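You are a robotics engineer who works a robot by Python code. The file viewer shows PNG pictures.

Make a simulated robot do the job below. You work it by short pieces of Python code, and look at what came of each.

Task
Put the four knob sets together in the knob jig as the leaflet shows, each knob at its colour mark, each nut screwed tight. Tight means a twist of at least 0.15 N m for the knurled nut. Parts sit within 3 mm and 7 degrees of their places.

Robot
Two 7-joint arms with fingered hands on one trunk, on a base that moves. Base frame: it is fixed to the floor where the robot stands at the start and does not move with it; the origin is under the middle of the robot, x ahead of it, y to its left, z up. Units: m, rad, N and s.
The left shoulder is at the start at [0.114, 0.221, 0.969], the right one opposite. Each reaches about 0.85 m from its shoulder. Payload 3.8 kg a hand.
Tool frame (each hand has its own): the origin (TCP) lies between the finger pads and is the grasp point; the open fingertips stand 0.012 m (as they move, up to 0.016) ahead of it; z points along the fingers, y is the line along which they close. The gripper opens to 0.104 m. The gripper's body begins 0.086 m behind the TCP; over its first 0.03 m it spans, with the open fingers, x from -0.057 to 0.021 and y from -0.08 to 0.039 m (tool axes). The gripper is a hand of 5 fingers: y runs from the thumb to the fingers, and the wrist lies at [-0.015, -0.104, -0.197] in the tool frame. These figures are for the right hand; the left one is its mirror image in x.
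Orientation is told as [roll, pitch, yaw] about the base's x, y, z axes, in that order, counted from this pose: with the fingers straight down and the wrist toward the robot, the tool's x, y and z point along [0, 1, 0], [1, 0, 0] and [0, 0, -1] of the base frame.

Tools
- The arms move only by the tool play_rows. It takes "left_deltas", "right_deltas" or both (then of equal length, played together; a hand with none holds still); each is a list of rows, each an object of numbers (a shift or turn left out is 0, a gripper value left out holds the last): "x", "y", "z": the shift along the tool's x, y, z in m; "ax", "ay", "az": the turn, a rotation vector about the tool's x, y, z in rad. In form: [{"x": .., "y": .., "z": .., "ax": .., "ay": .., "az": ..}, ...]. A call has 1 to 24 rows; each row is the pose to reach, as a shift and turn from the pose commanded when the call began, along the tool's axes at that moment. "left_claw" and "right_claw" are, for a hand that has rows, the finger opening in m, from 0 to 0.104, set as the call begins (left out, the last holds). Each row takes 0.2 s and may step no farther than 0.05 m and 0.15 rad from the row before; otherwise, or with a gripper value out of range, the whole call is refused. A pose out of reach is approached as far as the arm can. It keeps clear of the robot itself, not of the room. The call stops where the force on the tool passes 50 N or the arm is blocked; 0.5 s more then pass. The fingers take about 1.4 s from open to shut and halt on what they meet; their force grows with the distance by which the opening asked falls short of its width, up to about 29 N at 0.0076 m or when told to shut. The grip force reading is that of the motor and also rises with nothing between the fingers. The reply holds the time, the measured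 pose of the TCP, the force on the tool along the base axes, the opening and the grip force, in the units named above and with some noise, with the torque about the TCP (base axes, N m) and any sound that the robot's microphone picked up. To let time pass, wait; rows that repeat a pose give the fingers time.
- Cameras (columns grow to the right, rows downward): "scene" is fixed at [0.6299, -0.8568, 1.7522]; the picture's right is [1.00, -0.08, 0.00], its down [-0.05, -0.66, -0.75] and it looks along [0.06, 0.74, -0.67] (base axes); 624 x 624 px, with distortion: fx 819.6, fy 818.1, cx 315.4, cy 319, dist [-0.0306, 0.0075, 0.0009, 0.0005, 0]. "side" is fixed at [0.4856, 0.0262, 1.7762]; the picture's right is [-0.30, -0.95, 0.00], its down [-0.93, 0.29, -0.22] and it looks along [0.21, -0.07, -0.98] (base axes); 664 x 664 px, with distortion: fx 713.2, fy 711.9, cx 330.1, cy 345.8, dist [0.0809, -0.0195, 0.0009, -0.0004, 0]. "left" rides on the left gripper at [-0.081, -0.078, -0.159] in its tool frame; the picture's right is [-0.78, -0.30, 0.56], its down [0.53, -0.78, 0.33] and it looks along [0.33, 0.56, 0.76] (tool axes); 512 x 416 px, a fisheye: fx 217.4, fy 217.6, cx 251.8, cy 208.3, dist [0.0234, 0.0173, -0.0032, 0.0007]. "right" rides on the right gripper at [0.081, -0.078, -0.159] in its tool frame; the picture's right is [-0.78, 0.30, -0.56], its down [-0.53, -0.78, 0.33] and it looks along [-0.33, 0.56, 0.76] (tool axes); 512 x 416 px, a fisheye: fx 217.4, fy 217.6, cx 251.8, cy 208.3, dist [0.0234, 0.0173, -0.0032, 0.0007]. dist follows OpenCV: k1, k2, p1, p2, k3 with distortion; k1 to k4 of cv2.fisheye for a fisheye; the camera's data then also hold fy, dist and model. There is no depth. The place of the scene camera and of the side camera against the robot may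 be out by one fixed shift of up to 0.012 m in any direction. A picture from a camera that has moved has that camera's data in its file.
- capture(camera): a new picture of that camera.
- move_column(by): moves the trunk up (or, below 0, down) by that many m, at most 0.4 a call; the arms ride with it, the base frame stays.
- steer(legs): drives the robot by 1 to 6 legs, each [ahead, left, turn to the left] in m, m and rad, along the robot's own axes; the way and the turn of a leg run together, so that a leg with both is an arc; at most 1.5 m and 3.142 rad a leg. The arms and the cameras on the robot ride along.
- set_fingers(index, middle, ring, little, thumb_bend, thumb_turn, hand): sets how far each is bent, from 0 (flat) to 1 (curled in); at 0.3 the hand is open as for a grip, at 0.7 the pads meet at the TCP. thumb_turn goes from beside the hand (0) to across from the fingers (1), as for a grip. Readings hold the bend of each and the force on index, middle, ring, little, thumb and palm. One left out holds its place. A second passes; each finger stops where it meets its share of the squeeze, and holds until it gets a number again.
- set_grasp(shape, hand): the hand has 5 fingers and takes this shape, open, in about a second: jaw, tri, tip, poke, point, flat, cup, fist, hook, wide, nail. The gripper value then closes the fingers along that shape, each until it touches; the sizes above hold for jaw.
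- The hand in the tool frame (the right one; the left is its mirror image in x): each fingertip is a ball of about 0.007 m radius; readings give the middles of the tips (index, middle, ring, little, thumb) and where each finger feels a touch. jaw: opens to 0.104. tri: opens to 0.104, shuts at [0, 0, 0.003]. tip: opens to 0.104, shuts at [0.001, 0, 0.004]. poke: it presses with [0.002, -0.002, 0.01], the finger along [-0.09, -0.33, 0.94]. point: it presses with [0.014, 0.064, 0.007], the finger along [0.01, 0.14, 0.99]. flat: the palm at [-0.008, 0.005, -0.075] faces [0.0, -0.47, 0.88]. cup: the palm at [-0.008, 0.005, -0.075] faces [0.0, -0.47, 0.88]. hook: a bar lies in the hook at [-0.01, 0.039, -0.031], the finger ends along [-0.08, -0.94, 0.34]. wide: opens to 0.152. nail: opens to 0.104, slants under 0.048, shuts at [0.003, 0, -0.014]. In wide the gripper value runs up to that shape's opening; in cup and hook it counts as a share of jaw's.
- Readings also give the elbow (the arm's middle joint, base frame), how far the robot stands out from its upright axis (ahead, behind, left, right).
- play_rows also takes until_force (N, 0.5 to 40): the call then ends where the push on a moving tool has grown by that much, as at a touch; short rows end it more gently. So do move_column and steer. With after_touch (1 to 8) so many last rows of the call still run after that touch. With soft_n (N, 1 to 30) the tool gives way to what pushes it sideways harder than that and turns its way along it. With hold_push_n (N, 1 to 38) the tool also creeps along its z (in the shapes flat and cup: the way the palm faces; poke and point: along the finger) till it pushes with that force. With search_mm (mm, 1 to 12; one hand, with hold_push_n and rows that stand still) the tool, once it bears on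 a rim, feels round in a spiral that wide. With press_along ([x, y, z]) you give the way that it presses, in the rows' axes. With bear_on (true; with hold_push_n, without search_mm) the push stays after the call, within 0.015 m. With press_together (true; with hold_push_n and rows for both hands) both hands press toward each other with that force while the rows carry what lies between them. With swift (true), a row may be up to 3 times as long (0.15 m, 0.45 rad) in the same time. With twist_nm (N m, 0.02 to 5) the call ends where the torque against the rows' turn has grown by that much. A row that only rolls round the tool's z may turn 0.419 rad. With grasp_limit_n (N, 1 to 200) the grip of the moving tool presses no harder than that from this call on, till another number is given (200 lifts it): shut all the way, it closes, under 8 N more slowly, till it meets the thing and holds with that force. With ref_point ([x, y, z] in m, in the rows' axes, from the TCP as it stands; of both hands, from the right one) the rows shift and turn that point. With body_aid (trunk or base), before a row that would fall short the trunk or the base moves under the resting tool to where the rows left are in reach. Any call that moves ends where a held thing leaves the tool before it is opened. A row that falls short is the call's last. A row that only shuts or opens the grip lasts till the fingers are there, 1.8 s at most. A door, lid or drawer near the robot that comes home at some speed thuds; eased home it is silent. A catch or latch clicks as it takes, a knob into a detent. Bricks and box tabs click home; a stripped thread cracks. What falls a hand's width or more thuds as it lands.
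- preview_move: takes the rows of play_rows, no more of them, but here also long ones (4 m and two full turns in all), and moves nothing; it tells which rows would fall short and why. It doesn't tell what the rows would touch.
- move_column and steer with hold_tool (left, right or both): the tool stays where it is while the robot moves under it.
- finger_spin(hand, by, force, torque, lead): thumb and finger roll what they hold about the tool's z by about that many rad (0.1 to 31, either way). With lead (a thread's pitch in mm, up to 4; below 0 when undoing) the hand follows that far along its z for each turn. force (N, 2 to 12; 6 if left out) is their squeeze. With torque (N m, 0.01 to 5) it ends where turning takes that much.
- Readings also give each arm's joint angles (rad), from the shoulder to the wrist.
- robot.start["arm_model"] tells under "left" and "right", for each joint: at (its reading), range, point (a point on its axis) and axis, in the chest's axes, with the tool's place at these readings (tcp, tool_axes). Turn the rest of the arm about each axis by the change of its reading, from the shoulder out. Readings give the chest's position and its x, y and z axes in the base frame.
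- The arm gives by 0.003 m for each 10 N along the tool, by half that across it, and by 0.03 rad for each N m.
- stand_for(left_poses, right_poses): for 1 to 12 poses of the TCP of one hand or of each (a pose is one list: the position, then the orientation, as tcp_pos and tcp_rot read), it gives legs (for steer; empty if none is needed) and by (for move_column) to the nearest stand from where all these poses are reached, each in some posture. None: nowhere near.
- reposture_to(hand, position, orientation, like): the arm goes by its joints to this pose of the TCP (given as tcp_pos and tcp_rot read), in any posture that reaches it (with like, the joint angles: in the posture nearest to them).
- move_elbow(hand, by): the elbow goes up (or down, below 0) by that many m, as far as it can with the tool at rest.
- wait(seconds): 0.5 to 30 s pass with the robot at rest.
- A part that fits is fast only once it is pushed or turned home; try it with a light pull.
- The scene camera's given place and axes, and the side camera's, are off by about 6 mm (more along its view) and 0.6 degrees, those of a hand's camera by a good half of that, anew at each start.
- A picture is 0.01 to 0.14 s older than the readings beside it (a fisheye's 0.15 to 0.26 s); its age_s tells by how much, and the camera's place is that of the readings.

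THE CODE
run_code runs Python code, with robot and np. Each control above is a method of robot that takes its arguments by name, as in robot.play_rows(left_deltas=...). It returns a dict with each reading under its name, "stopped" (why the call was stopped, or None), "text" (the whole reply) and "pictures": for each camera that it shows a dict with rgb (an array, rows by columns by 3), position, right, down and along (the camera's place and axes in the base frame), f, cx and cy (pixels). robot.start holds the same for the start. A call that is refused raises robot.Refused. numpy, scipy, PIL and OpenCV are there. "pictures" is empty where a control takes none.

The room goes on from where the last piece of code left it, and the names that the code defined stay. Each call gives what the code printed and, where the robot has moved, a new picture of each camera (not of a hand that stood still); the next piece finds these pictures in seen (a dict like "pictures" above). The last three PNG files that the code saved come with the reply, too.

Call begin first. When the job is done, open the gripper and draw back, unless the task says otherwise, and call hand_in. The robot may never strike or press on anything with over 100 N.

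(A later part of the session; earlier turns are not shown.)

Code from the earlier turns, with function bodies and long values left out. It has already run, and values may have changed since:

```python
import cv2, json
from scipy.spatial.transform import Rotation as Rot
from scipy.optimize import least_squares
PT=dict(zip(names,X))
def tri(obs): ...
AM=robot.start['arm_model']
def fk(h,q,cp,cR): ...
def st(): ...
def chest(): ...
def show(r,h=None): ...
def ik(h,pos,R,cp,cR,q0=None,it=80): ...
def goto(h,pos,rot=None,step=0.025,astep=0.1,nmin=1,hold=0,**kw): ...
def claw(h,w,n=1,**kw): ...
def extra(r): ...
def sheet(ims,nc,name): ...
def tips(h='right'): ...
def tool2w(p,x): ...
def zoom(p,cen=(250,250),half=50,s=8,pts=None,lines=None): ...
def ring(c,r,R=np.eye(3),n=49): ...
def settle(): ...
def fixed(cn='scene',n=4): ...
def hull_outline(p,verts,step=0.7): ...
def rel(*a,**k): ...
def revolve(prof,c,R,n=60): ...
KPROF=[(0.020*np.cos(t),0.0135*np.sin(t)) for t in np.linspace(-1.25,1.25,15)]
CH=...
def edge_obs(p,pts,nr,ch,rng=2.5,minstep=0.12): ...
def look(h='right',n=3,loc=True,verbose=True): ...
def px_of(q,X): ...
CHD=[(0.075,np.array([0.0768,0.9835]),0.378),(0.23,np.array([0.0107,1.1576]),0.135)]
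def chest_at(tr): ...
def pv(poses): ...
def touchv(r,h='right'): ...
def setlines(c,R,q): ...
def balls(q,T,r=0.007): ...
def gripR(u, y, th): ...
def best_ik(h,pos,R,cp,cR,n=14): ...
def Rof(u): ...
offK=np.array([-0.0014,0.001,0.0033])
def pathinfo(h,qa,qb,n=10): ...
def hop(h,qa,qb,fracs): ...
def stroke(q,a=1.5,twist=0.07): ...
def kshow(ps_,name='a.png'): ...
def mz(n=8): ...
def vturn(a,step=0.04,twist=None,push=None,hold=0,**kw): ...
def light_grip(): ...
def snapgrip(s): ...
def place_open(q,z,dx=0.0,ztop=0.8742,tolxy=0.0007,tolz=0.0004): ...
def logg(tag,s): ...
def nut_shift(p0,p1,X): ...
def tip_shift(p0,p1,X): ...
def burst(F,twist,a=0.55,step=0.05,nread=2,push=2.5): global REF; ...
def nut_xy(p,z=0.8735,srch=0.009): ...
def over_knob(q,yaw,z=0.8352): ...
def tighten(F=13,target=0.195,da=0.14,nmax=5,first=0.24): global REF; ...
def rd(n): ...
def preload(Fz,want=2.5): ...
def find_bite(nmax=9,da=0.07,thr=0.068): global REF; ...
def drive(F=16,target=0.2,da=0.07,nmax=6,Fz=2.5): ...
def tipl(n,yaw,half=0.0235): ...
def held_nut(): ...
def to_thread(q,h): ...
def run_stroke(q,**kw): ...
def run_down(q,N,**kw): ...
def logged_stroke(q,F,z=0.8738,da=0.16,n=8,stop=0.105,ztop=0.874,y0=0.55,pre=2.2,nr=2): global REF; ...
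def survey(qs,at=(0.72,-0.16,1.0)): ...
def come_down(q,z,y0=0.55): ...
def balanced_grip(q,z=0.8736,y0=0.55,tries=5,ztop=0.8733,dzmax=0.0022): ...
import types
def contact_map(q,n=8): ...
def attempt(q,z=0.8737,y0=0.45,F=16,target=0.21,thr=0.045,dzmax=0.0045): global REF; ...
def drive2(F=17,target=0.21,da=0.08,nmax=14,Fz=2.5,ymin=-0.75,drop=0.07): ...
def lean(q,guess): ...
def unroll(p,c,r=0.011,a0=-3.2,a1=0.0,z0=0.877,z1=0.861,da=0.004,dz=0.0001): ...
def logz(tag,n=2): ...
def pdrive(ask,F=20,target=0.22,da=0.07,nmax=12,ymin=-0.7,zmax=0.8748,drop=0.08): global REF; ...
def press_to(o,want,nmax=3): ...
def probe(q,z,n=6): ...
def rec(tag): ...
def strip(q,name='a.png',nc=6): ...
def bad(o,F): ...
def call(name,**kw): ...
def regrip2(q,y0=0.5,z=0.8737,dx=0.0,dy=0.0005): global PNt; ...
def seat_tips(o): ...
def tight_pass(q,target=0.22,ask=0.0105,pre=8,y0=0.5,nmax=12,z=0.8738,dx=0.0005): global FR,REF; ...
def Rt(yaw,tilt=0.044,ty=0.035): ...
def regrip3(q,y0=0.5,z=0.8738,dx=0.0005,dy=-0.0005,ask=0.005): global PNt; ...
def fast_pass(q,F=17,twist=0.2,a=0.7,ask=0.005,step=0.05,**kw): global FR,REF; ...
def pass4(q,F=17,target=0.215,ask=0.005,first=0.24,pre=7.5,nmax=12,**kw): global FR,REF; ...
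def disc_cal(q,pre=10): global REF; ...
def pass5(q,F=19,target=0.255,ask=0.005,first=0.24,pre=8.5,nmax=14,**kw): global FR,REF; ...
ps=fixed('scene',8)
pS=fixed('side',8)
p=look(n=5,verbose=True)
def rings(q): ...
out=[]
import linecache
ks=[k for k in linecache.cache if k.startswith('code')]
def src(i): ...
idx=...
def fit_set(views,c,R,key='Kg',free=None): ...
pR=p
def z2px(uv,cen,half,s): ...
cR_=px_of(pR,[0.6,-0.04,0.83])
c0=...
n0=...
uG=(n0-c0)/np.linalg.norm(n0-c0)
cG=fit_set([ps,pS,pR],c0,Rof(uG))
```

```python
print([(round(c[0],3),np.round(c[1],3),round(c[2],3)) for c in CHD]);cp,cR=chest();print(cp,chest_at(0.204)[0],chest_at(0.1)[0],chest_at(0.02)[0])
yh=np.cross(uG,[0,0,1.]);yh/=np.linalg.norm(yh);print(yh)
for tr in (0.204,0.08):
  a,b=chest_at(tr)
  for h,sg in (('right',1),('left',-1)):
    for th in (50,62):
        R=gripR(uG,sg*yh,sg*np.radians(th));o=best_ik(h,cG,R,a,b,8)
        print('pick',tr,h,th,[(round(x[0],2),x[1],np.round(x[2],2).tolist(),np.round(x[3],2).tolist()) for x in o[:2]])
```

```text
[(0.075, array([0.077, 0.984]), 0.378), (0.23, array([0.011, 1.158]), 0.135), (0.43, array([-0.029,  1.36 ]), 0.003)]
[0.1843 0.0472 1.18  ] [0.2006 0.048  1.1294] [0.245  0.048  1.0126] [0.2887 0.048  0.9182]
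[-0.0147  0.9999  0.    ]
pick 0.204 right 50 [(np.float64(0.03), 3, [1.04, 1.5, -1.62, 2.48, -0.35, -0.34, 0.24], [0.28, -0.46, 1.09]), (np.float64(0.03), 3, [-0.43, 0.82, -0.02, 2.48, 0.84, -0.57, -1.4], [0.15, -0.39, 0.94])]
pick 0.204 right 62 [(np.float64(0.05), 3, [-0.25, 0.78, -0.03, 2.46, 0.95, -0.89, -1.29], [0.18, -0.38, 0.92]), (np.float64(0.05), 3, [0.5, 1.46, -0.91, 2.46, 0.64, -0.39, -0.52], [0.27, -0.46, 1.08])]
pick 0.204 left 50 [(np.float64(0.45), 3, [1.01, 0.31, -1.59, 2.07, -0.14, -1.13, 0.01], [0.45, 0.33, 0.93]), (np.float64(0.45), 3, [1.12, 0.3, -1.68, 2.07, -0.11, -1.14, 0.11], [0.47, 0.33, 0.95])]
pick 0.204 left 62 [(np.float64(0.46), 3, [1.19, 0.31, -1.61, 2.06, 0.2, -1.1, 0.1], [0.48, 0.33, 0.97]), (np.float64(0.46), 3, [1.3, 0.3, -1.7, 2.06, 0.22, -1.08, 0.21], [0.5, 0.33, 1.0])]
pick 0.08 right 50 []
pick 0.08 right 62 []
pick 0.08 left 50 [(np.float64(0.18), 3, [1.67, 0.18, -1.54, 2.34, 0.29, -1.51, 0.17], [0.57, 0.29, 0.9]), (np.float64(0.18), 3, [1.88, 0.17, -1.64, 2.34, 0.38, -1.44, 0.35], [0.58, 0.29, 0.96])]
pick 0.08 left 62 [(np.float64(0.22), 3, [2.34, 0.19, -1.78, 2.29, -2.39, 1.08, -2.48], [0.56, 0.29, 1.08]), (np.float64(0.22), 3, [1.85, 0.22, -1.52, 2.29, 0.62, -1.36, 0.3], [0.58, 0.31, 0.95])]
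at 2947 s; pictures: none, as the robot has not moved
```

```python
HPk=np.array([[0.009,0.028,0.0035],[-0.008,0.028,0.0035],[0,-0.034,0.0035],[0.01,0.042,-0.018],[-0.009,0.045,-0.018],[0.01,0.052,-0.04],[-0.01,0.056,-0.04],[0.01,0.035,-0.075],[-0.01,0.035,-0.075],[-0.028,0.028,-0.034],[-0.026,0,-0.038],[-0.044,0.018,-0.048],[-0.04,-0.003,-0.052],[-0.048,0.015,-0.09],[-0.045,-0.03,-0.12],[0,-0.048,-0.02],[0,-0.052,-0.06],[0,-0.05,-0.1],[0.081,-0.078,-0.159],[0.095,-0.088,-0.175],[-0.015,-0.104,-0.197],[-0.015,-0.07,-0.15]])
HRk=np.array([.008,.008,.008,.009,.009,.01,.01,.012,.012,.009,.008,.008,.008,.011,.014,.01,.014,.018,.02,.022,.055,.04])
def clear_sets(pos,R,h='right',qs=('Q1','Q2','Q4')):
    P=pos+(HPk*([1,1,1] if h=='right' else [-1,1,1]))@R.T;best=(1,None)
    for q in qs:
        r=np.linalg.norm(P[:,:2]-PT[q][:2],axis=1)
        for rad,z0,z1 in [(0.02,0.82,0.846),(0.016,0.846,0.865),(0.011,0.865,0.877)]:
            dr=r-rad;dz=np.maximum(P[:,2]-z1,z0-P[:,2]);d=np.where((dr>0)&(dz>0),np.hypot(dr,dz),np.maximum(dr,dz))-HRk
            if d.min()<best[0]: best=(round(float(d.min()),4),q,int(d.argmin()))
    return best,round(float((P[:,2]-HRk).min()),4)
def RQh(h,az_,th):
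    a=np.radians(az_-90) if h=='right' else np.radians(az_+90)
    return gripR(np.array([0,0,1.]),np.array([np.cos(a),np.sin(a),0]),np.radians(th)*(1 if h=='right' else -1))
c3=np.r_[PT['Q3'][:2],0.8345];a,b=chest_at(0.204)
for h in ('right','left'):
  for th in (52,):
    for az_ in (-165,-135,-105,-75,-45,-15,15,30,45,60,75,105,135,150,165,180):
        R=RQh(h,az_,th);cl=clear_sets(c3,R,h)
        o=best_ik(h,c3,R,a,b,5) if cl[0][0]>-0.004 else []
        print(h,th,az_,np.round(R[:,2],2),cl,[(round(x[0],2),x[1],np.round(x[2],2).tolist(),np.round(x[3],2).tolist()) for x in o[:1]])
```

```text
right 52 -165 [-0.76 -0.2  -0.62] ((-0.0031, 'Q4', 15), 0.818) [(np.float64(0.16), 5, [1.56, 0.33, -1.89, 0.81, -0.58, 1.84, 2.05], [0.52, -0.24, 1.06])]
right 52 -135 [-0.56 -0.56 -0.62] ((-0.0152, 'Q2', 6), 0.818) []
right 52 -105 [-0.2  -0.76 -0.62] ((-0.0162, 'Q2', 8), 0.818) []
right 52 -75 [ 0.2  -0.76 -0.62] ((-0.019, 'Q2', 12), 0.818) []
right 52 -45 [ 0.56 -0.56 -0.62] ((-0.0051, 'Q2', 16), 0.818) []
right 52 -15 [ 0.76 -0.2  -0.62] ((-0.0105, 'Q2', 16), 0.818) []
right 52 15 [ 0.76  0.2  -0.62] ((-0.0033, 'Q2', 15), 0.818) [(np.float64(0.21), 3, [-0.09, 0.18, -0.66, 2.31, -0.96, -1.46, 2.13], [0.19, -0.21, 0.84])]
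right 52 30 [ 0.68  0.39 -0.62] ((-0.0075, 'Q4', 5), 0.818) []
right 52 45 [ 0.56  0.56 -0.62] ((-0.0152, 'Q4', 6), 0.818) []
right 52 60 [ 0.39  0.68 -0.62] ((-0.0128, 'Q4', 6), 0.818) []
right 52 75 [ 0.2   0.76 -0.62] ((-0.0162, 'Q4', 8), 0.818) []
right 52 105 [-0.2   0.76 -0.62] ((-0.019, 'Q4', 12), 0.818) []
right 52 135 [-0.56  0.56 -0.62] ((-0.0053, 'Q4', 16), 0.818) []
right 52 150 [-0.68  0.39 -0.62] ((-0.0196, 'Q4', 16), 0.818) []
right 52 165 [-0.76  0.2  -0.62] ((-0.0103, 'Q4', 16), 0.818) []
right 52 180 [-0.79  0.   -0.62] ((-0.0092, 'Q4', 15), 0.818) []
left 52 -165 [-0.76 -0.2  -0.62] ((-0.0026, 'Q2', 15), 0.818) [(np.float64(0.53), 1, [1.21, 0.13, -1.21, 0.97, 2.05, -1.34, -0.4], [0.5, 0.28, 0.99])]
left 52 -135 [-0.56 -0.56 -0.62] ((-0.0095, 'Q2', 16), 0.818) []
left 52 -105 [-0.2  -0.76 -0.62] ((-0.0058, 'Q2', 16), 0.818) []
left 52 -75 [ 0.2  -0.76 -0.62] ((-0.019, 'Q2', 12), 0.818) []
left 52 -45 [ 0.56 -0.56 -0.62] ((-0.0162, 'Q2', 8), 0.818) []
left 52 -15 [ 0.76 -0.2  -0.62] ((-0.0152, 'Q2', 6), 0.818) []
left 52 15 [ 0.76  0.2  -0.62] ((-0.0027, 'Q4', 15), 0.818) []
left 52 30 [ 0.68  0.39 -0.62] ((-0.0092, 'Q4', 15), 0.818) []
left 52 45 [ 0.56  0.56 -0.62] ((-0.0097, 'Q4', 16), 0.818) []
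left 52 60 [ 0.39  0.68 -0.62] ((-0.0196, 'Q4', 16), 0.818) []
left 52 75 [ 0.2   0.76 -0.62] ((-0.0057, 'Q4', 16), 0.818) []
left 52 105 [-0.2   0.76 -0.62] ((-0.019, 'Q4', 12), 0.818) []
left 52 135 [-0.56  0.56 -0.62] ((-0.0162, 'Q4', 8), 0.818) []
left 52 150 [-0.68  0.39 -0.62] ((-0.0122, 'Q4', 6), 0.818) []
left 52 165 [-0.76  0.2  -0.62] ((-0.0152, 'Q4', 6), 0.818) []
left 52 180 [-0.79  0.   -0.62] ((-0.0077, 'Q4', 5), 0.818) []
at 2947 s; pictures: none, as the robot has not moved
```

```python
print({k:np.round(v,3).tolist() for k,v in PT.items() if k[0] in 'PKDCSBH'})
SP=np.array([0.715,-0.115,0.8325])
for tr in (0.252,0.34,0.42):
  a,b=chest_at(tr)
  for th in (45,52):
    R=gripR(uG,yh,np.radians(th));q,e,m,j,el=ik('right',cG,R,a,b,q0=[0.5,1.3,-0.9,2.3,0.5,-0.4,-0.5]);p_,R_,pts,ax=fk('right',q,a,b)
    print('pick',tr,th,np.round(q,2),round(e,4),round(m,2),j,'elbow',np.round(el,2),'wrist',np.round(pts[5],2),'cam',np.round(cG+R@[0.081,-0.078,-0.159],3))
  for az_ in (50,70,90):
    q2,e,m,j,el=ik('right',SP,RQh('right',az_,48),a,b,q0=[0.62,1.04,-0.77,1.87,0.70,-0.41,1.63]);print('   stand',az_,np.round(q2,2),round(e,4),round(m,2),j,np.round(el,2))
```

```text
{'H1': [0.581, 0.063, 0.82], 'H2': [0.6, -0.005, 0.82], 'H3': [0.618, -0.072, 0.82], 'H4': [0.637, -0.14, 0.82], 'B1': [0.767, 0.214, 0.878], 'B2': [0.781, 0.166, 0.878], 'B3': [0.794, 0.118, 0.878], 'B4': [0.807, 0.07, 0.878], 'Kw': [0.71, 0.118, 0.836], 'Kr': [0.724, -0.062, 0.836], 'Kg': [0.802, -0.01, 0.836], 'Kb': [0.744, -0.174, 0.836], 'S1': [0.715, 0.182, 0.826], 'S2': [0.752, -0.094, 0.826], 'S3': [0.711, -0.115, 0.826], 'S4': [0.859, -0.151, 0.826], 'D1': [0.642, 0.179, 0.826], 'D2': [0.657, 0.125, 0.826], 'D3': [0.673, 0.071, 0.826], 'D4': [0.687, 0.017, 0.826], 'P0': [0.741, 0.056, 0.82], 'P1':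 [0.754, 0.008, 0.82], 'P2': [0.768, -0.04, 0.82], 'P3': [0.833, -0.057, 0.821], 'P4': [0.85, -0.118, 0.82], 'P5': [0.868, -0.18, 0.819], 'P6': [0.728, 0.104, 0.82], 'P7': [0.816, 0.005, 0.821]}
pick 0.252 45 [-0.11  1.22 -0.62  2.29 -0.4  -0.21 -0.06] 0.0 0.23 3 elbow [ 0.22 -0.44  1.06] wrist [ 0.42 -0.21  0.93] cam [ 0.404 -0.181  0.832]
pick 0.252 52 [ 0.14  1.3  -0.81  2.3  -0.02 -0.26 -0.23] 0.0 0.21 3 elbow [ 0.25 -0.45  1.08] wrist [ 0.43 -0.21  0.95] cam [ 0.406 -0.181  0.853]
   stand 50 [ 0.19  0.74 -0.53  2.01 -0.01 -0.85  1.92] 0.0 0.5 3 [ 0.27 -0.36  0.95]
   stand 70 [ 0.42  1.01 -0.76  1.9   0.47 -0.47  1.63] 0.0 0.61 3 [ 0.3  -0.41  1.02]
   stand 90 [ 0.8   1.08 -1.12  1.69  1.7  -0.32  0.43] 0.0 0.83 3 [ 0.34 -0.42  1.06]
pick 0.34 45 [-0.14  0.93 -0.67  1.94 -0.34 -0.03 -0.31] 0.0 0.58 3 elbow [ 0.19 -0.4   1.08] wrist [ 0.42 -0.21  0.93] cam [ 0.404 -0.181  0.832]
pick 0.34 52 [ 0.08  1.05 -0.89  1.97 -0.09 -0.12 -0.34] 0.0 0.54 3 elbow [ 0.23 -0.41  1.11] wrist [ 0.43 -0.21  0.95] cam [ 0.406 -0.181  0.853]
   stand 50 [ 0.12  0.57 -0.56  1.68 -0.17 -0.61  1.93] 0.0 0.83 3 [ 0.25 -0.32  1.02]
   stand 70 [ 0.38  0.82 -0.86  1.56  0.41 -0.28  1.56] 0.0 0.95 3 [ 0.29 -0.37  1.07]
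   stand 90 [ 1.13  0.88 -1.85  1.32  0.39  0.22  1.94] 0.0 0.71 2 [ 0.38 -0.38  1.17]
pick 0.42 45 [-0.12  0.72 -0.69  1.6  -0.3   0.15 -0.49] 0.0 0.91 3 elbow [ 0.19 -0.35  1.12] wrist [ 0.42 -0.21  0.93] cam [ 0.404 -0.181  0.832]
pick 0.42 52 [ 0.05  0.84 -0.9   1.65 -0.12  0.05 -0.43] 0.0 0.87 3 elbow [ 0.22 -0.38  1.14] wrist [ 0.43 -0.21  0.95] cam [ 0.406 -0.181  0.853]
   stand 50 [ 0.11  0.38 -0.51  1.33 -0.35 -0.37  1.95] 0.0 0.78 1 [ 0.25 -0.27  1.08]
   stand 70 [ 0.41  0.65 -0.96  1.2   0.41 -0.06  1.5 ] 0.0 1.05 1 [ 0.31 -0.33  1.13]
   stand 90 [ 0.88  0.64 -1.7   0.89  0.27  0.39  1.96] 0.0 0.86 3 [ 0.38 -0.32  1.19]
at 2947 s; pictures: none, as the robot has not moved
```

```python
r=call('move_column',by=0.08);show(r);print(extra(r),r['chest position'])
r=goto('right',[0.66,-0.2,1.12],None,step=0.02);settle()
cp,cR=chest();TH=np.radians(52);RP=gripR(uG,yh,TH);print(np.round(RP,2))
qP,e,m,j,el=ik('right',cG,RP,cp,cR,q0=[0.08,1.05,-0.89,1.97,-0.09,-0.12,-0.34]);print('pick',np.round(qP,2),e,m,j,el)
qA,e,m,j,el=ik('right',np.array([0.68,-0.2,1.05]),RP,cp,cR,q0=qP,it=25);print('above',np.round(qA,2),e,m,j,el)
qr=np.array(st()['right_joint angles']);print(qr)
pathinfo('right',qr,qA,10)
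```

```text
t=2948.2 stopped=None
 left pos [0.6392 0.3299 1.1598] rot [ 0.002 -0.004 -0.249] F [0.3, 0.7, -0.2] M [0.02, -0.03, 0.0] w 0.0183 gf 0.0 ff [0.0, 0.1, 0.0, 0.0, 0.1, 0.0] q [ 1.2   1.36 -0.83  2.09  1.39 -1.32  0.45]
 right pos [ 0.7002 -0.12    1.0705] rot [0.004 0.004 0.099] F [-0.4, 0.8, 0.1] M [0.03, 0.03, -0.05] w 0.0328 gf 0.1 ff [0.0, 0.0, 0.0, 0.0, 0.0, 0.0] q [ 1.23  0.92 -1.11  1.96 -2.2   1.36 -2.29]
[] [0.1651, 0.0478, 1.2615]
[[-0.59 -0.01  0.8 ]
 [-0.01  1.    0.01]
 [-0.8  -0.   -0.59]]
pick [ 0.11  1.08 -0.91  2.   -0.1  -0.14 -0.3 ] 1.4007442621997134e-16 0.5084961564989112 3 [ 0.2314 -0.4199  1.1024]
above [ 1.19  1.5  -1.38  2.09  1.88 -0.35 -1.67] 3.1621488067606664e-16 0.4250725854284898 3 [ 0.2496 -0.4631  1.2442]
[ 1.253  1.21  -0.984  2.082 -1.981  1.36  -2.421]
   [ 0.617 -0.126  1.117] zmin 1.097 xmax 0.709 y -0.23..-0.11 elb [ 0.32 -0.44  1.23]
   [ 0.581 -0.068  1.148] zmin 1.122 xmax 0.681 y -0.24..-0.05 elb [ 0.31 -0.45  1.23]
   [ 0.569 -0.035  1.203] zmin 1.159 xmax 0.670 y -0.25..-0.01 elb [ 0.3  -0.45  1.23]
   [ 0.586 -0.032  1.26 ] zmin 1.182 xmax 0.679 y -0.25..-0.01 elb [ 0.3  -0.45  1.23]
   [ 0.629 -0.056  1.298] zmin 1.193 xmax 0.700 y -0.27..-0.03 elb [ 0.29 -0.45  1.24]
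   [ 0.683 -0.1    1.299] zmin 1.179 xmax 0.729 y -0.31..-0.07 elb [ 0.28 -0.46  1.24]
   [ 0.726 -0.148  1.26 ] zmin 1.148 xmax 0.759 y -0.33..-0.11 elb [ 0.27 -0.46  1.24]
   [ 0.743 -0.187  1.192] zmin 1.091 xmax 0.764 y -0.33..-0.14 elb [ 0.27 -0.46  1.24]
   [ 0.727 -0.206  1.114] zmin 1.058 xmax 0.743 y -0.31..-0.14 elb [ 0.26 -0.46  1.24]
   [ 0.68 -0.2   1.05] zmin 1.027 xmax 0.696 y -0.31..-0.13 elb [ 0.25 -0.46  1.24]
at 2950 s; pictures: scene, right, left, side
```

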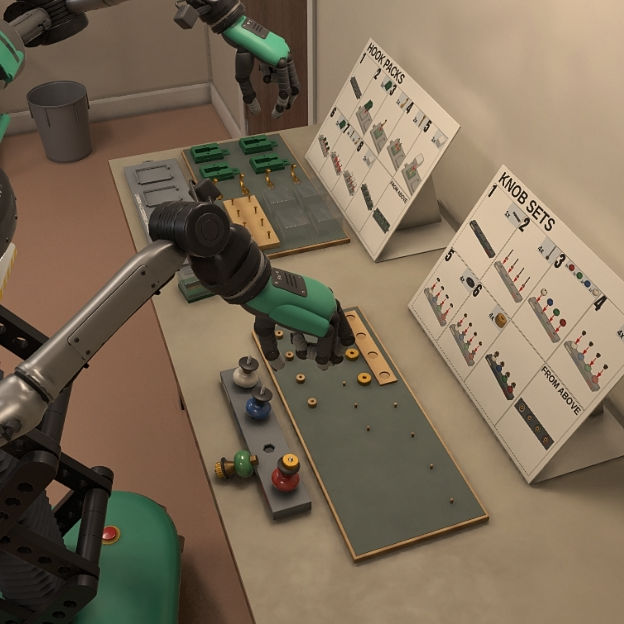

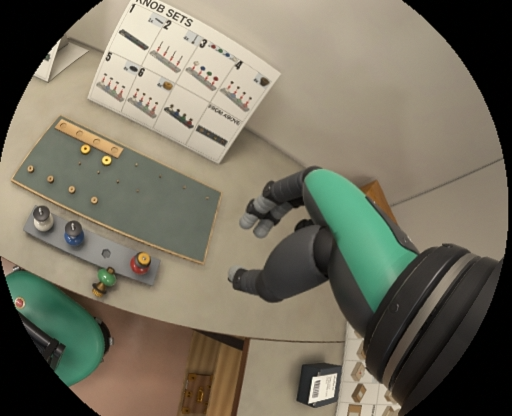

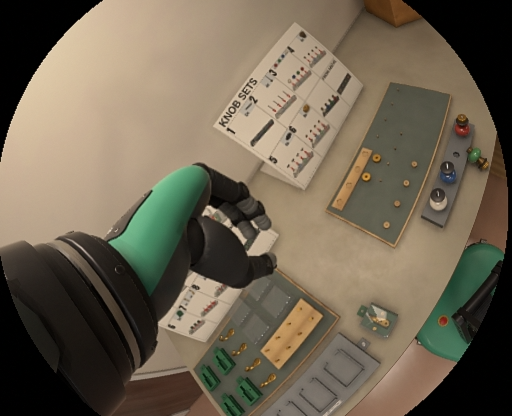

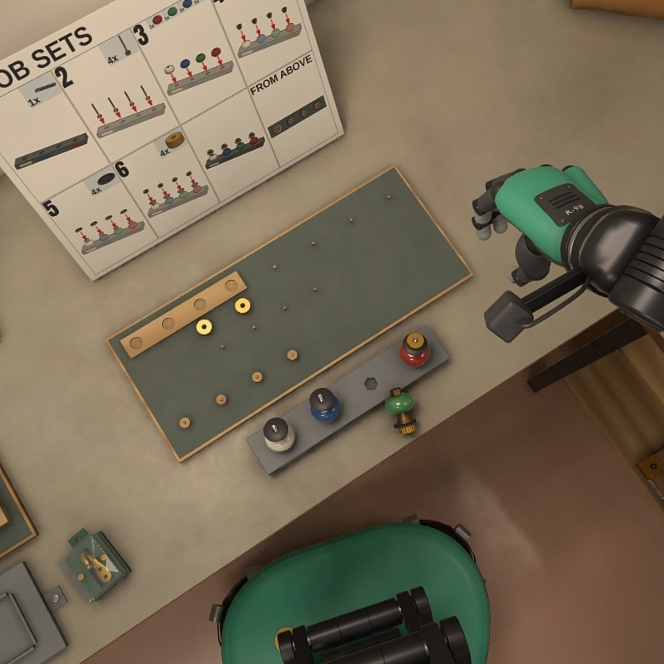

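```python
qA,e,m,j,el=ik('right',np.array([0.66,-0.17,1.02]),RP,cp,cR,q0=[0.6,1.3,-1.0,2.1,0.8,-0.3,-0.9],it=15);print('above',np.round(qA,2),e,m,j,el)
pathinfo('right',qr,qA,6)
try: hop('right',qr,qA,[0.3,0.55,0.8,1.0])
except robot.Refused as e: print('refused',e)
r=claw('right',0.058,n=3);r=settle();show(r,'right');print(tips())
print(pv([(cG+[0,0,z]-RP@offK,RP) for z in (0.14,0.1,0.06,0.03,0.0)]))
```

```text
above [ 0.82  1.47 -1.1   2.17  1.52 -0.28 -1.37] 3.4971341852466415e-13 0.34672242982826695 3 [ 0.2512 -0.4615  1.2282]
   [ 0.592 -0.087  1.124] zmin 1.099 xmax 0.690 y -0.23..-0.07 elb [ 0.31 -0.44  1.23]
   [ 0.565 -0.028  1.197] zmin 1.146 xmax 0.665 y -0.24..-0.01 elb [ 0.3  -0.45  1.22]
   [ 0.609 -0.039  1.263] zmin 1.173 xmax 0.677 y -0.25..-0.01 elb [ 0.29 -0.45  1.22]
   [ 0.685 -0.097  1.247] zmin 1.143 xmax 0.716 y -0.29..-0.06 elb [ 0.27 -0.46  1.22]
   [ 0.717 -0.155  1.144] zmin 1.048 xmax 0.735 y -0.29..-0.10 elb [ 0.26 -0.46  1.22]
   [ 0.66 -0.17  1.02] zmin 0.997 xmax 0.676 y -0.28..-0.10 elb [ 0.25 -0.46  1.23]
t=2952.2 stopped=None
 right pos [ 0.5651 -0.0344  1.1813] rot [1.3   0.52  0.305] F [0.3, -0.6, 0.3] M [0.02, -0.04, -0.03] w 0.0328 gf 0.1 ff [0.0, 0.0, 0.0, 0.0, 0.0, 0.0] q [ 1.14  1.29 -1.03  2.11 -0.93  0.86 -2.1 ]
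t=2953.7 stopped=None
 right pos [ 0.6316 -0.0559  1.2687] rot [2.837 0.856 0.95 ] F [-0.4, -0.3, 0.1] M [0.01, -0.02, 0.0] w 0.0328 gf 0.0 ff [0.0, 0.0, 0.1, 0.1, 0.1, 0.1] q [ 0.92  1.34 -0.96  2.13 -0.1   0.46 -1.8 ]
t=2955.4 stopped=None
 right pos [ 0.7177 -0.1457  1.1679] rot [-1.869  0.481  1.616] F [-0.2, -0.2, -0.1] M [-0.01, -0.01, -0.02] w 0.0328 gf 0.0 ff [0.0, 0.1, 0.1, 0.1, 0.1, 0.1] q [ 0.79  1.4  -0.97  2.15  0.68  0.04 -1.46]
t=2956.9 stopped=None
 right pos [ 0.6612 -0.171   1.0228] rot [-0.933 -0.005  1.583] F [-0.3, -0.7, 1.4] M [0.0, 0.01, 0.0] w 0.0328 gf 0.1 ff [0.0, 0.0, 0.0, 0.0, 0.0, 0.0] q [ 0.84  1.48 -1.12  2.17  1.52 -0.28 -1.36]
t=2958.9 stopped=None
 right pos [ 0.6614 -0.1711  1.0227] rot [-0.936 -0.001  1.583] F [0.1, 0.7, 0.0] M [0.01, -0.02, 0.03] w 0.0577 gf 0.0 ff [0.0, 0.0, 0.1, 0.1, 0.0, 0.1] q [ 0.84  1.47 -1.12  2.17  1.52 -0.28 -1.36]
[[ 0.0084  0.0364  0.0036]
 [-0.0086  0.0362  0.0039]
 [-0.0249 -0.0075 -0.0547]
 [-0.0359 -0.0085 -0.0624]
 [ 0.0001 -0.0368  0.0032]]
every row is in reach
at 2959 s; pictures: scene, right, side
```

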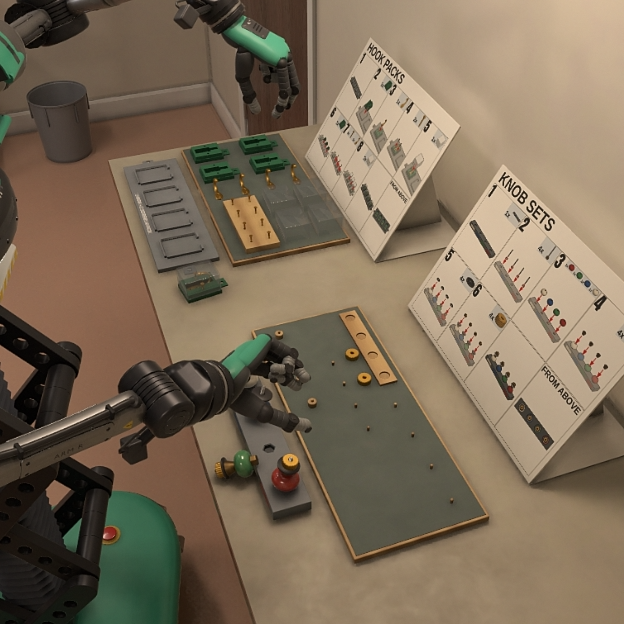

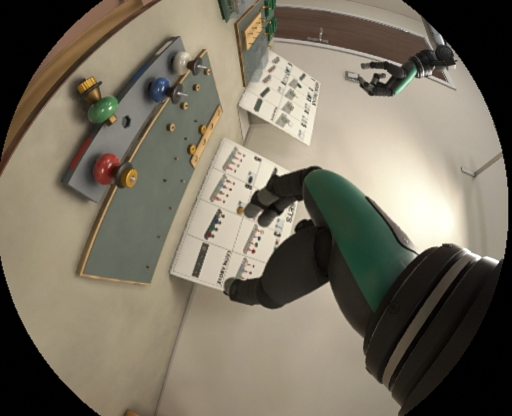

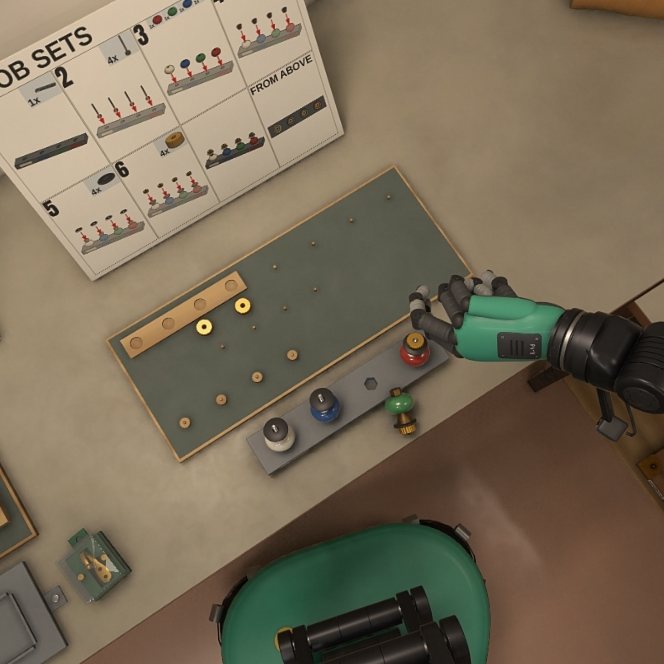

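```python
offK=np.array([-0.0014,0.001,0.0033])
r=goto('right',cG+[0,0,0.12]-RP@offK,RP,step=0.015,astep=0.05);r=settle();show(r,'right')
p=look()
r=goto('right',cG+[0,0,0.045]-RP@offK,RP,step=0.008,until_force=3.5);r=settle();show(r,'right')
pR=look(n=5);print('err',np.round((cG+[0,0,0.045]-tool2w(pR,offK))*1e3,2),np.round(Rot.from_matrix(RP@pR['vt'][1].T).as_rotvec()*1e3,1))
pS=fixed('side',4);ps=fixed('scene',4)
T=tool2w(pR,tips()[[0,1,4]]+[-0.0014,0.001,0])
sheet([zoom(q,px_of(q,cG+[0,0,0.02]),55,6,lines=setlines(cG,Rof(uG),q),pts=T) for q in (pR,ps,pS)],3,'a.png')
```

```text
t=2961.5 stopped=None
 right pos [ 0.5773 -0.1008  0.947 ] rot [-0.936 -0.003  1.584] F [-0.3, -0.6, 0.1] M [0.0, 0.0, -0.01] w 0.0577 gf 0.1 ff [0.1, 0.0, 0.0, 0.1, 0.0, 0.2] q [ 0.34  1.38 -0.96  2.36  0.16 -0.3  -0.26]
loc (0, 11) e [ 0.22  0.96  1.73 -2.08  1.3  -0.42] med px 0.12 bad []
t=2965.4 stopped=None
 right pos [ 0.5792 -0.101   0.8698] rot [-0.929  0.005  1.582] F [-0.3, 0.2, -0.4] M [-0.02, 0.02, -0.04] w 0.0577 gf 0.0 ff [0.0, 0.0, 0.0, 0.1, 0.0, 0.0] q [ 0.16  1.18 -0.91  2.16  0.03 -0.22 -0.34]
loc (0, 9) e [-0.05  0.55 -0.07 -3.34 -0.3   1.66] med px 0.07 bad []
err [-1.42 -0.29  0.79] [ 5.  -5.2  4.8]
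at 2965 s; pictures: scene, right, side, a.png
```

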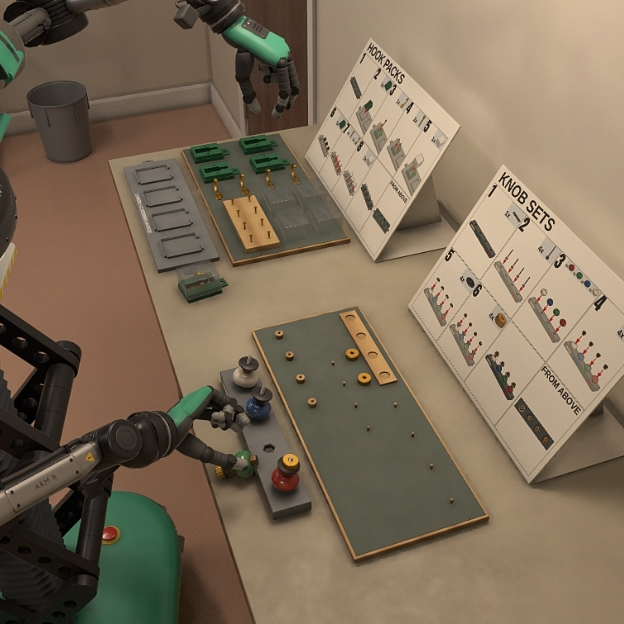

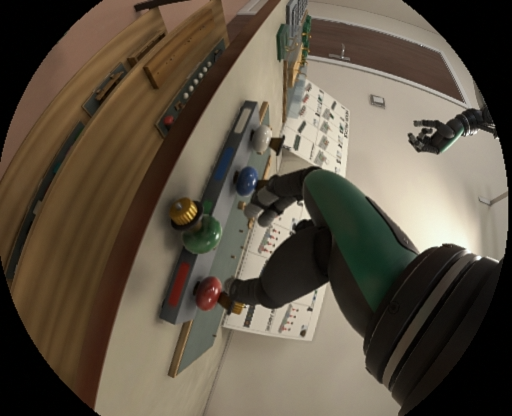

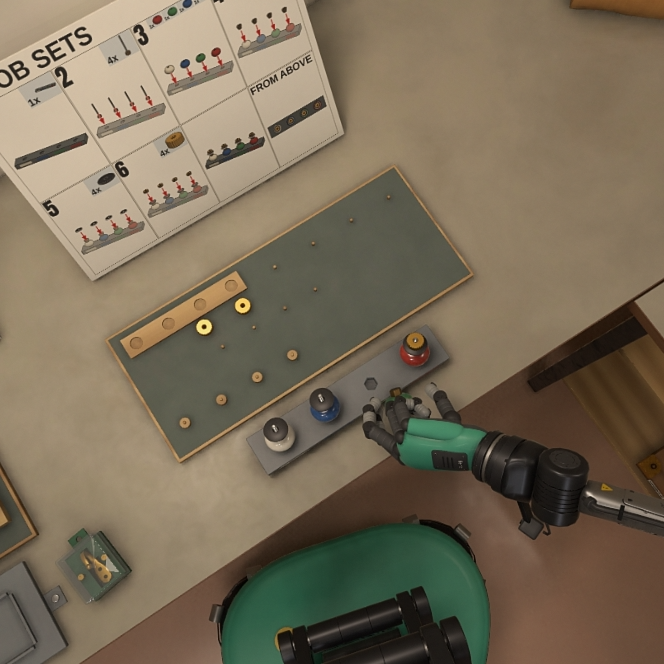

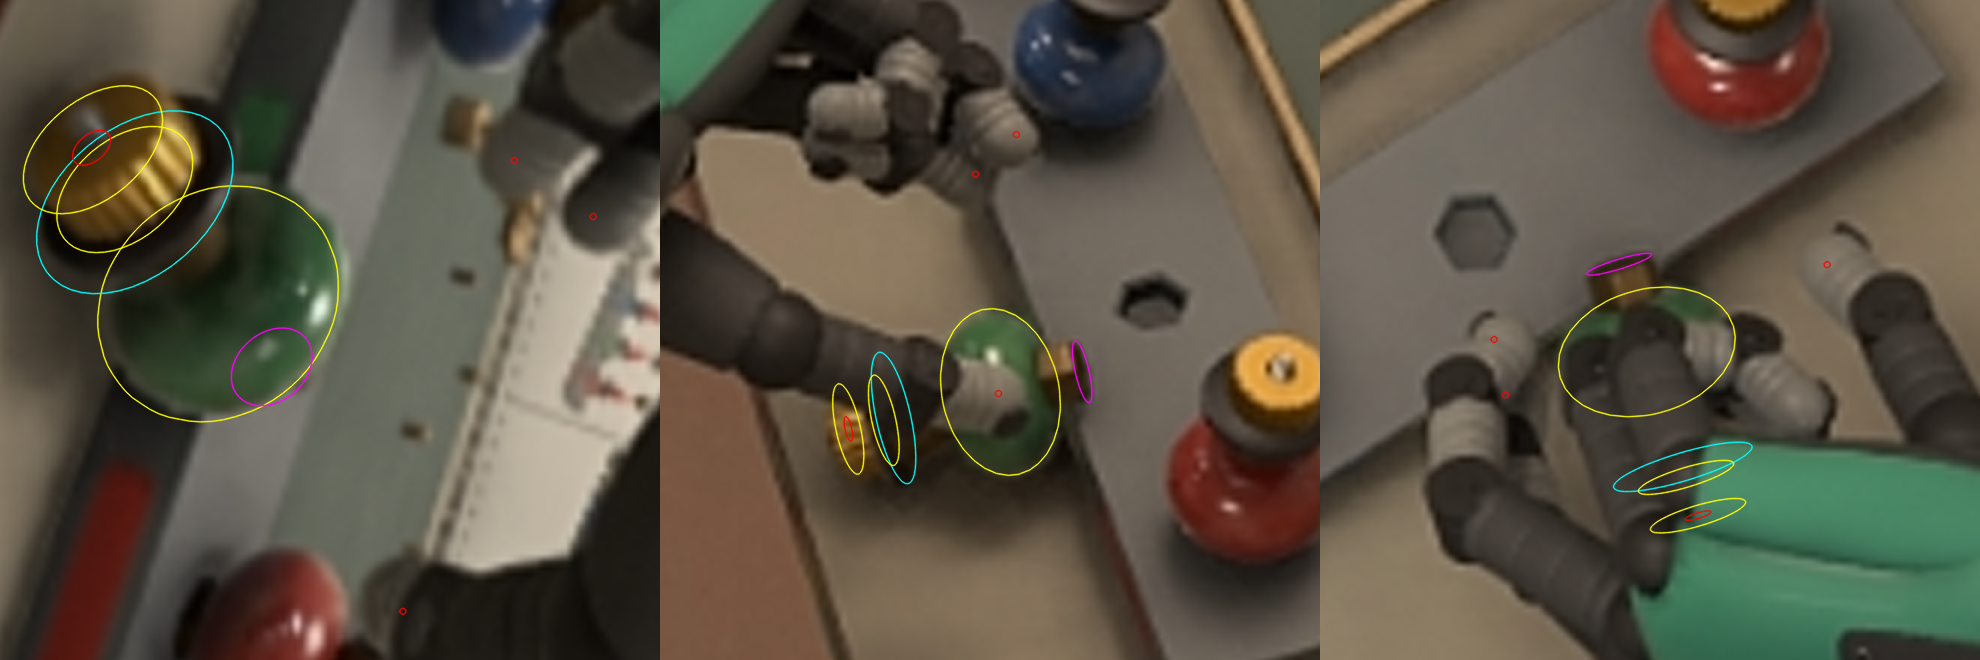

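```python
def knob_seen(p,c,R,key='Kg',prior=0.0015):
    c0=np.array(c,float);c=c0.copy()
    for it in range(4):
        pts,nr=hull_outline(p,revolve(KPROF,c,R));off,ok,w=edge_obs(p,pts,nr,CH[key],3 if it<2 else 1.5)
        top=np.vstack([ring(c+R[:,2]*z,r,R,30) for r,z in [(0.0175,0.028),(0.008,0.013),(0.012,0.04)]]);hull=cv2.convexHull(px_of(p,top).astype(np.float32))
        ok&=np.array([cv2.pointPolygonTest(hull,(float(a),float(b)),True)<-2 for a,b in pts])
        J=np.stack([(px_of(p,c+e*1e-4)-px_of(p,c))/1e-4 for e in np.eye(3)],1);A=nr[ok]@J;b=off[ok]
        s=least_squares(lambda v:np.r_[(A@v[:3]+v[3]-b)/0.5,(v[3]+0.8)/0.3,(c+v[:3]-c0)/prior],np.r_[0,0,0,-0.8],loss='soft_l1',x_scale=[1e-3]*3+[1]);c=c+s.x[:3]
    print('  knob seen off',np.round((c-c0)*1e3,2),'n',ok.sum(),'grow %.2f'%s.x[3]);return c
cs_=knob_seen(pR,cG,Rof(uG))
r=rel('right',cs_+[0,0,0.018]-tool2w(pR,offK),n=9,until_force=2.5);print(r['stopped']);r=settle()
pR=look(n=5);cs_=knob_seen(pR,cG,Rof(uG));e=cs_-tool2w(pR,offK);print('to go',np.round(e*1e3,2))
pS=fixed('side',4);ps=fixed('scene',4)
T=tool2w(pR,tips()[[0,1,4]]+[-0.0014,0.001,0])+(cG-cs_)
sheet([zoom(pR,px_of(pR,cs_),45,7,lines=setlines(cs_,Rof(uG),pR))]+[zoom(q,px_of(q,cG),45,7,lines=setlines(cG,Rof(uG),q)[:1]+balls(q,T)) for q in (ps,pS)],3,'a.png')
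```

```text
knob seen off [-0.11  1.6   1.09] n 36 grow -1.13
None
loc (0, 13) e [ 0.13  0.58  0.28 -1.42  0.05  0.85] med px 0.09 bad []
  knob seen off [-0.37  1.58  0.44] n 26 grow -0.93
to go [  0.63   0.63 -19.  ]
at 2968 s; pictures: scene, right, side, a.png
```

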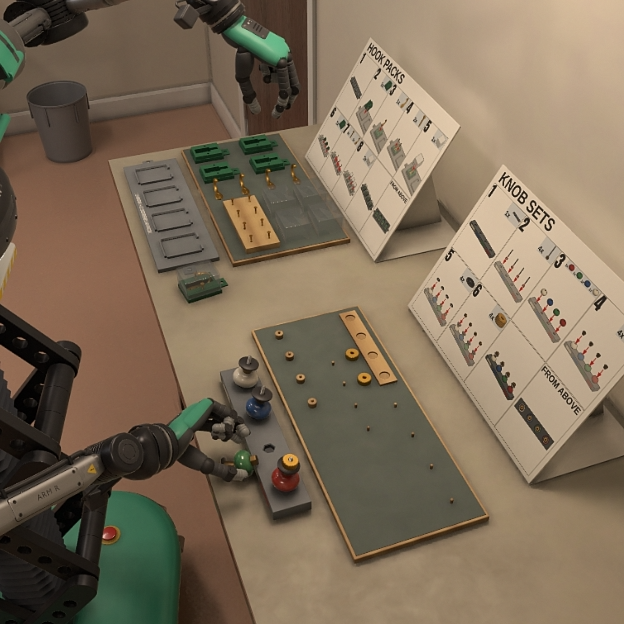

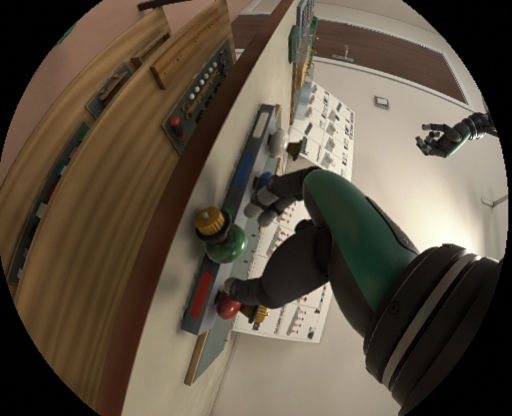

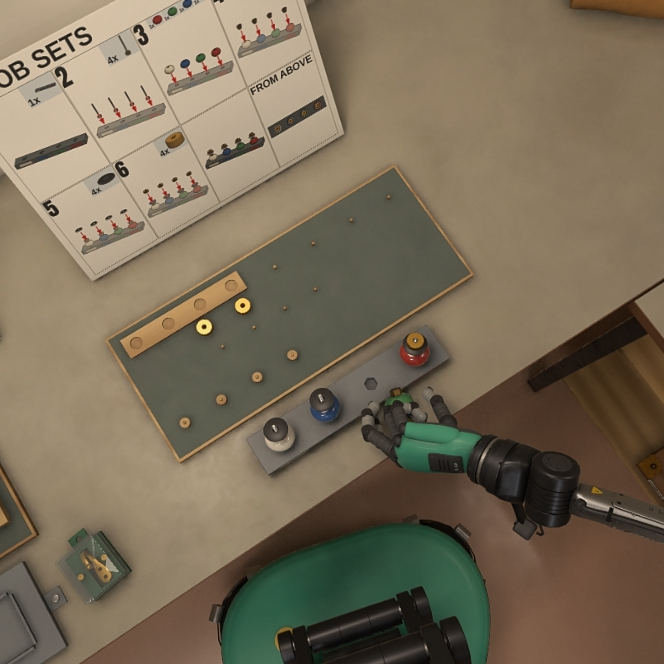

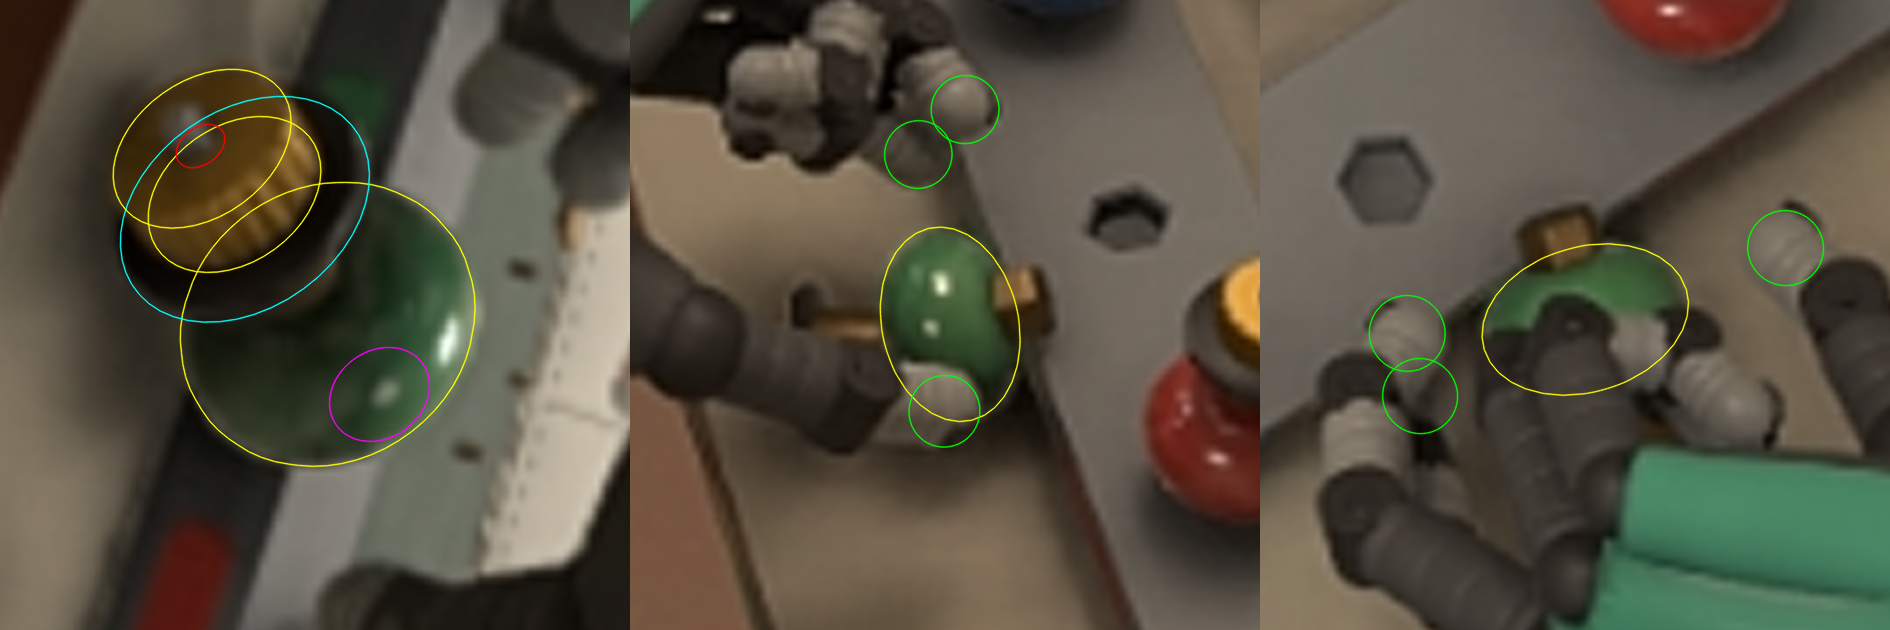

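```python
r=rel('right',e,n=10,until_force=2.5);print(r['stopped']);r=settle();show(r,'right');print(touchv(r))
pR=look(n=5);cs_=knob_seen(pR,cG,Rof(uG));e=cs_-tool2w(pR,offK);print('to go',np.round(e*1e3,2))
if np.linalg.norm(e)>0.0009 and np.linalg.norm(e)<0.004:
    r=rel('right',e,n=2,hold=1,until_force=2.5);settle();pR=look(n=5);cs_=knob_seen(pR,cG,Rof(uG));e=cs_-tool2w(pR,offK);print('to go',np.round(e*1e3,2))
pS=fixed('side',4);ps=fixed('scene',4)
T=tool2w(pR,tips()[[0,1,4]]+[-0.0014,0.001,0])+(cG-cs_)
ims=[zoom(pR,px_of(pR,cs_),45,7,lines=setlines(cs_,Rof(uG),pR))]+[zoom(q,px_of(q,cG),45,7,lines=setlines(cG,Rof(uG),q)[:1]+balls(q,T)) for q in (ps,pS)]
pG=pR
if np.linalg.norm(e)<0.0016:
    r=claw('right',0.0,n=4,grasp_limit_n=4);r=claw('right',0.0,n=3,grasp_limit_n=7);r=settle();show(r,'right');print(touchv(r)[[0,1,4]],tips()[[0,1,4]])
    pA=look(n=5);pS=fixed('side',4);ps=fixed('scene',4)
    ims+=[zoom(pA,px_of(pR,cs_),45,7,lines=setlines(cs_,Rof(uG),pA))]+[zoom(q,px_of(q,cG),45,7,lines=setlines(cG,Rof(uG),q)[:1]) for q in (ps,pS)]
sheet(ims,3,'a.png')
```

```text
None
t=2971.0 stopped=None
 right pos [ 0.5758 -0.0979  0.8262] rot [-0.929  0.005  1.582] F [-0.7, -0.2, -0.3] M [0.01, -0.01, -0.01] w 0.0577 gf 0.0 ff [0.1, 0.0, 0.1, 0.0, 0.1, 0.0] q [ 0.09  1.08 -0.89  2.03 -0.05 -0.16 -0.36]
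None
loc (0, 12) e [-0.02  0.9   0.38 -2.82 -1.46  2.11] med px 0.08 bad []
  knob seen off [-0.29  1.03  0.51] n 26 grow -0.91
to go [ 0.22 -0.86  0.6 ]
loc (0, 13) e [ 0.18  0.54  0.61 -0.84 -0.31  0.58] med px 0.12 bad []
  knob seen off [-0.27  1.06  0.71] n 27 grow -1.05
to go [-0.52  0.5  -0.49]
t=2975.4 stopped=None
 right pos [ 0.578  -0.0982  0.8271] rot [-0.927  0.005  1.582] F [-0.4, 0.1, -0.7] M [0.06, 0.01, -0.04] w 0.0317 gf 6.5 ff [3.6, 2.6, 0.1, 0.0, 6.0, 0.0] q [ 0.1   1.08 -0.9   2.03 -0.05 -0.16 -0.35]
[[ 0.0057  0.0186  0.0049]
 [-0.0047  0.018   0.0018]
 [-0.001  -0.0189  0.0014]] [[ 0.0093  0.023   0.0039]
 [-0.0086  0.0221  0.0035]
 [ 0.     -0.025   0.0033]]
loc (0, 12) e [ 0.35  0.68  0.7  -0.79 -0.49  0.72] med px 0.08 bad []
at 2975 s; pictures: scene, right, side, a.png
```

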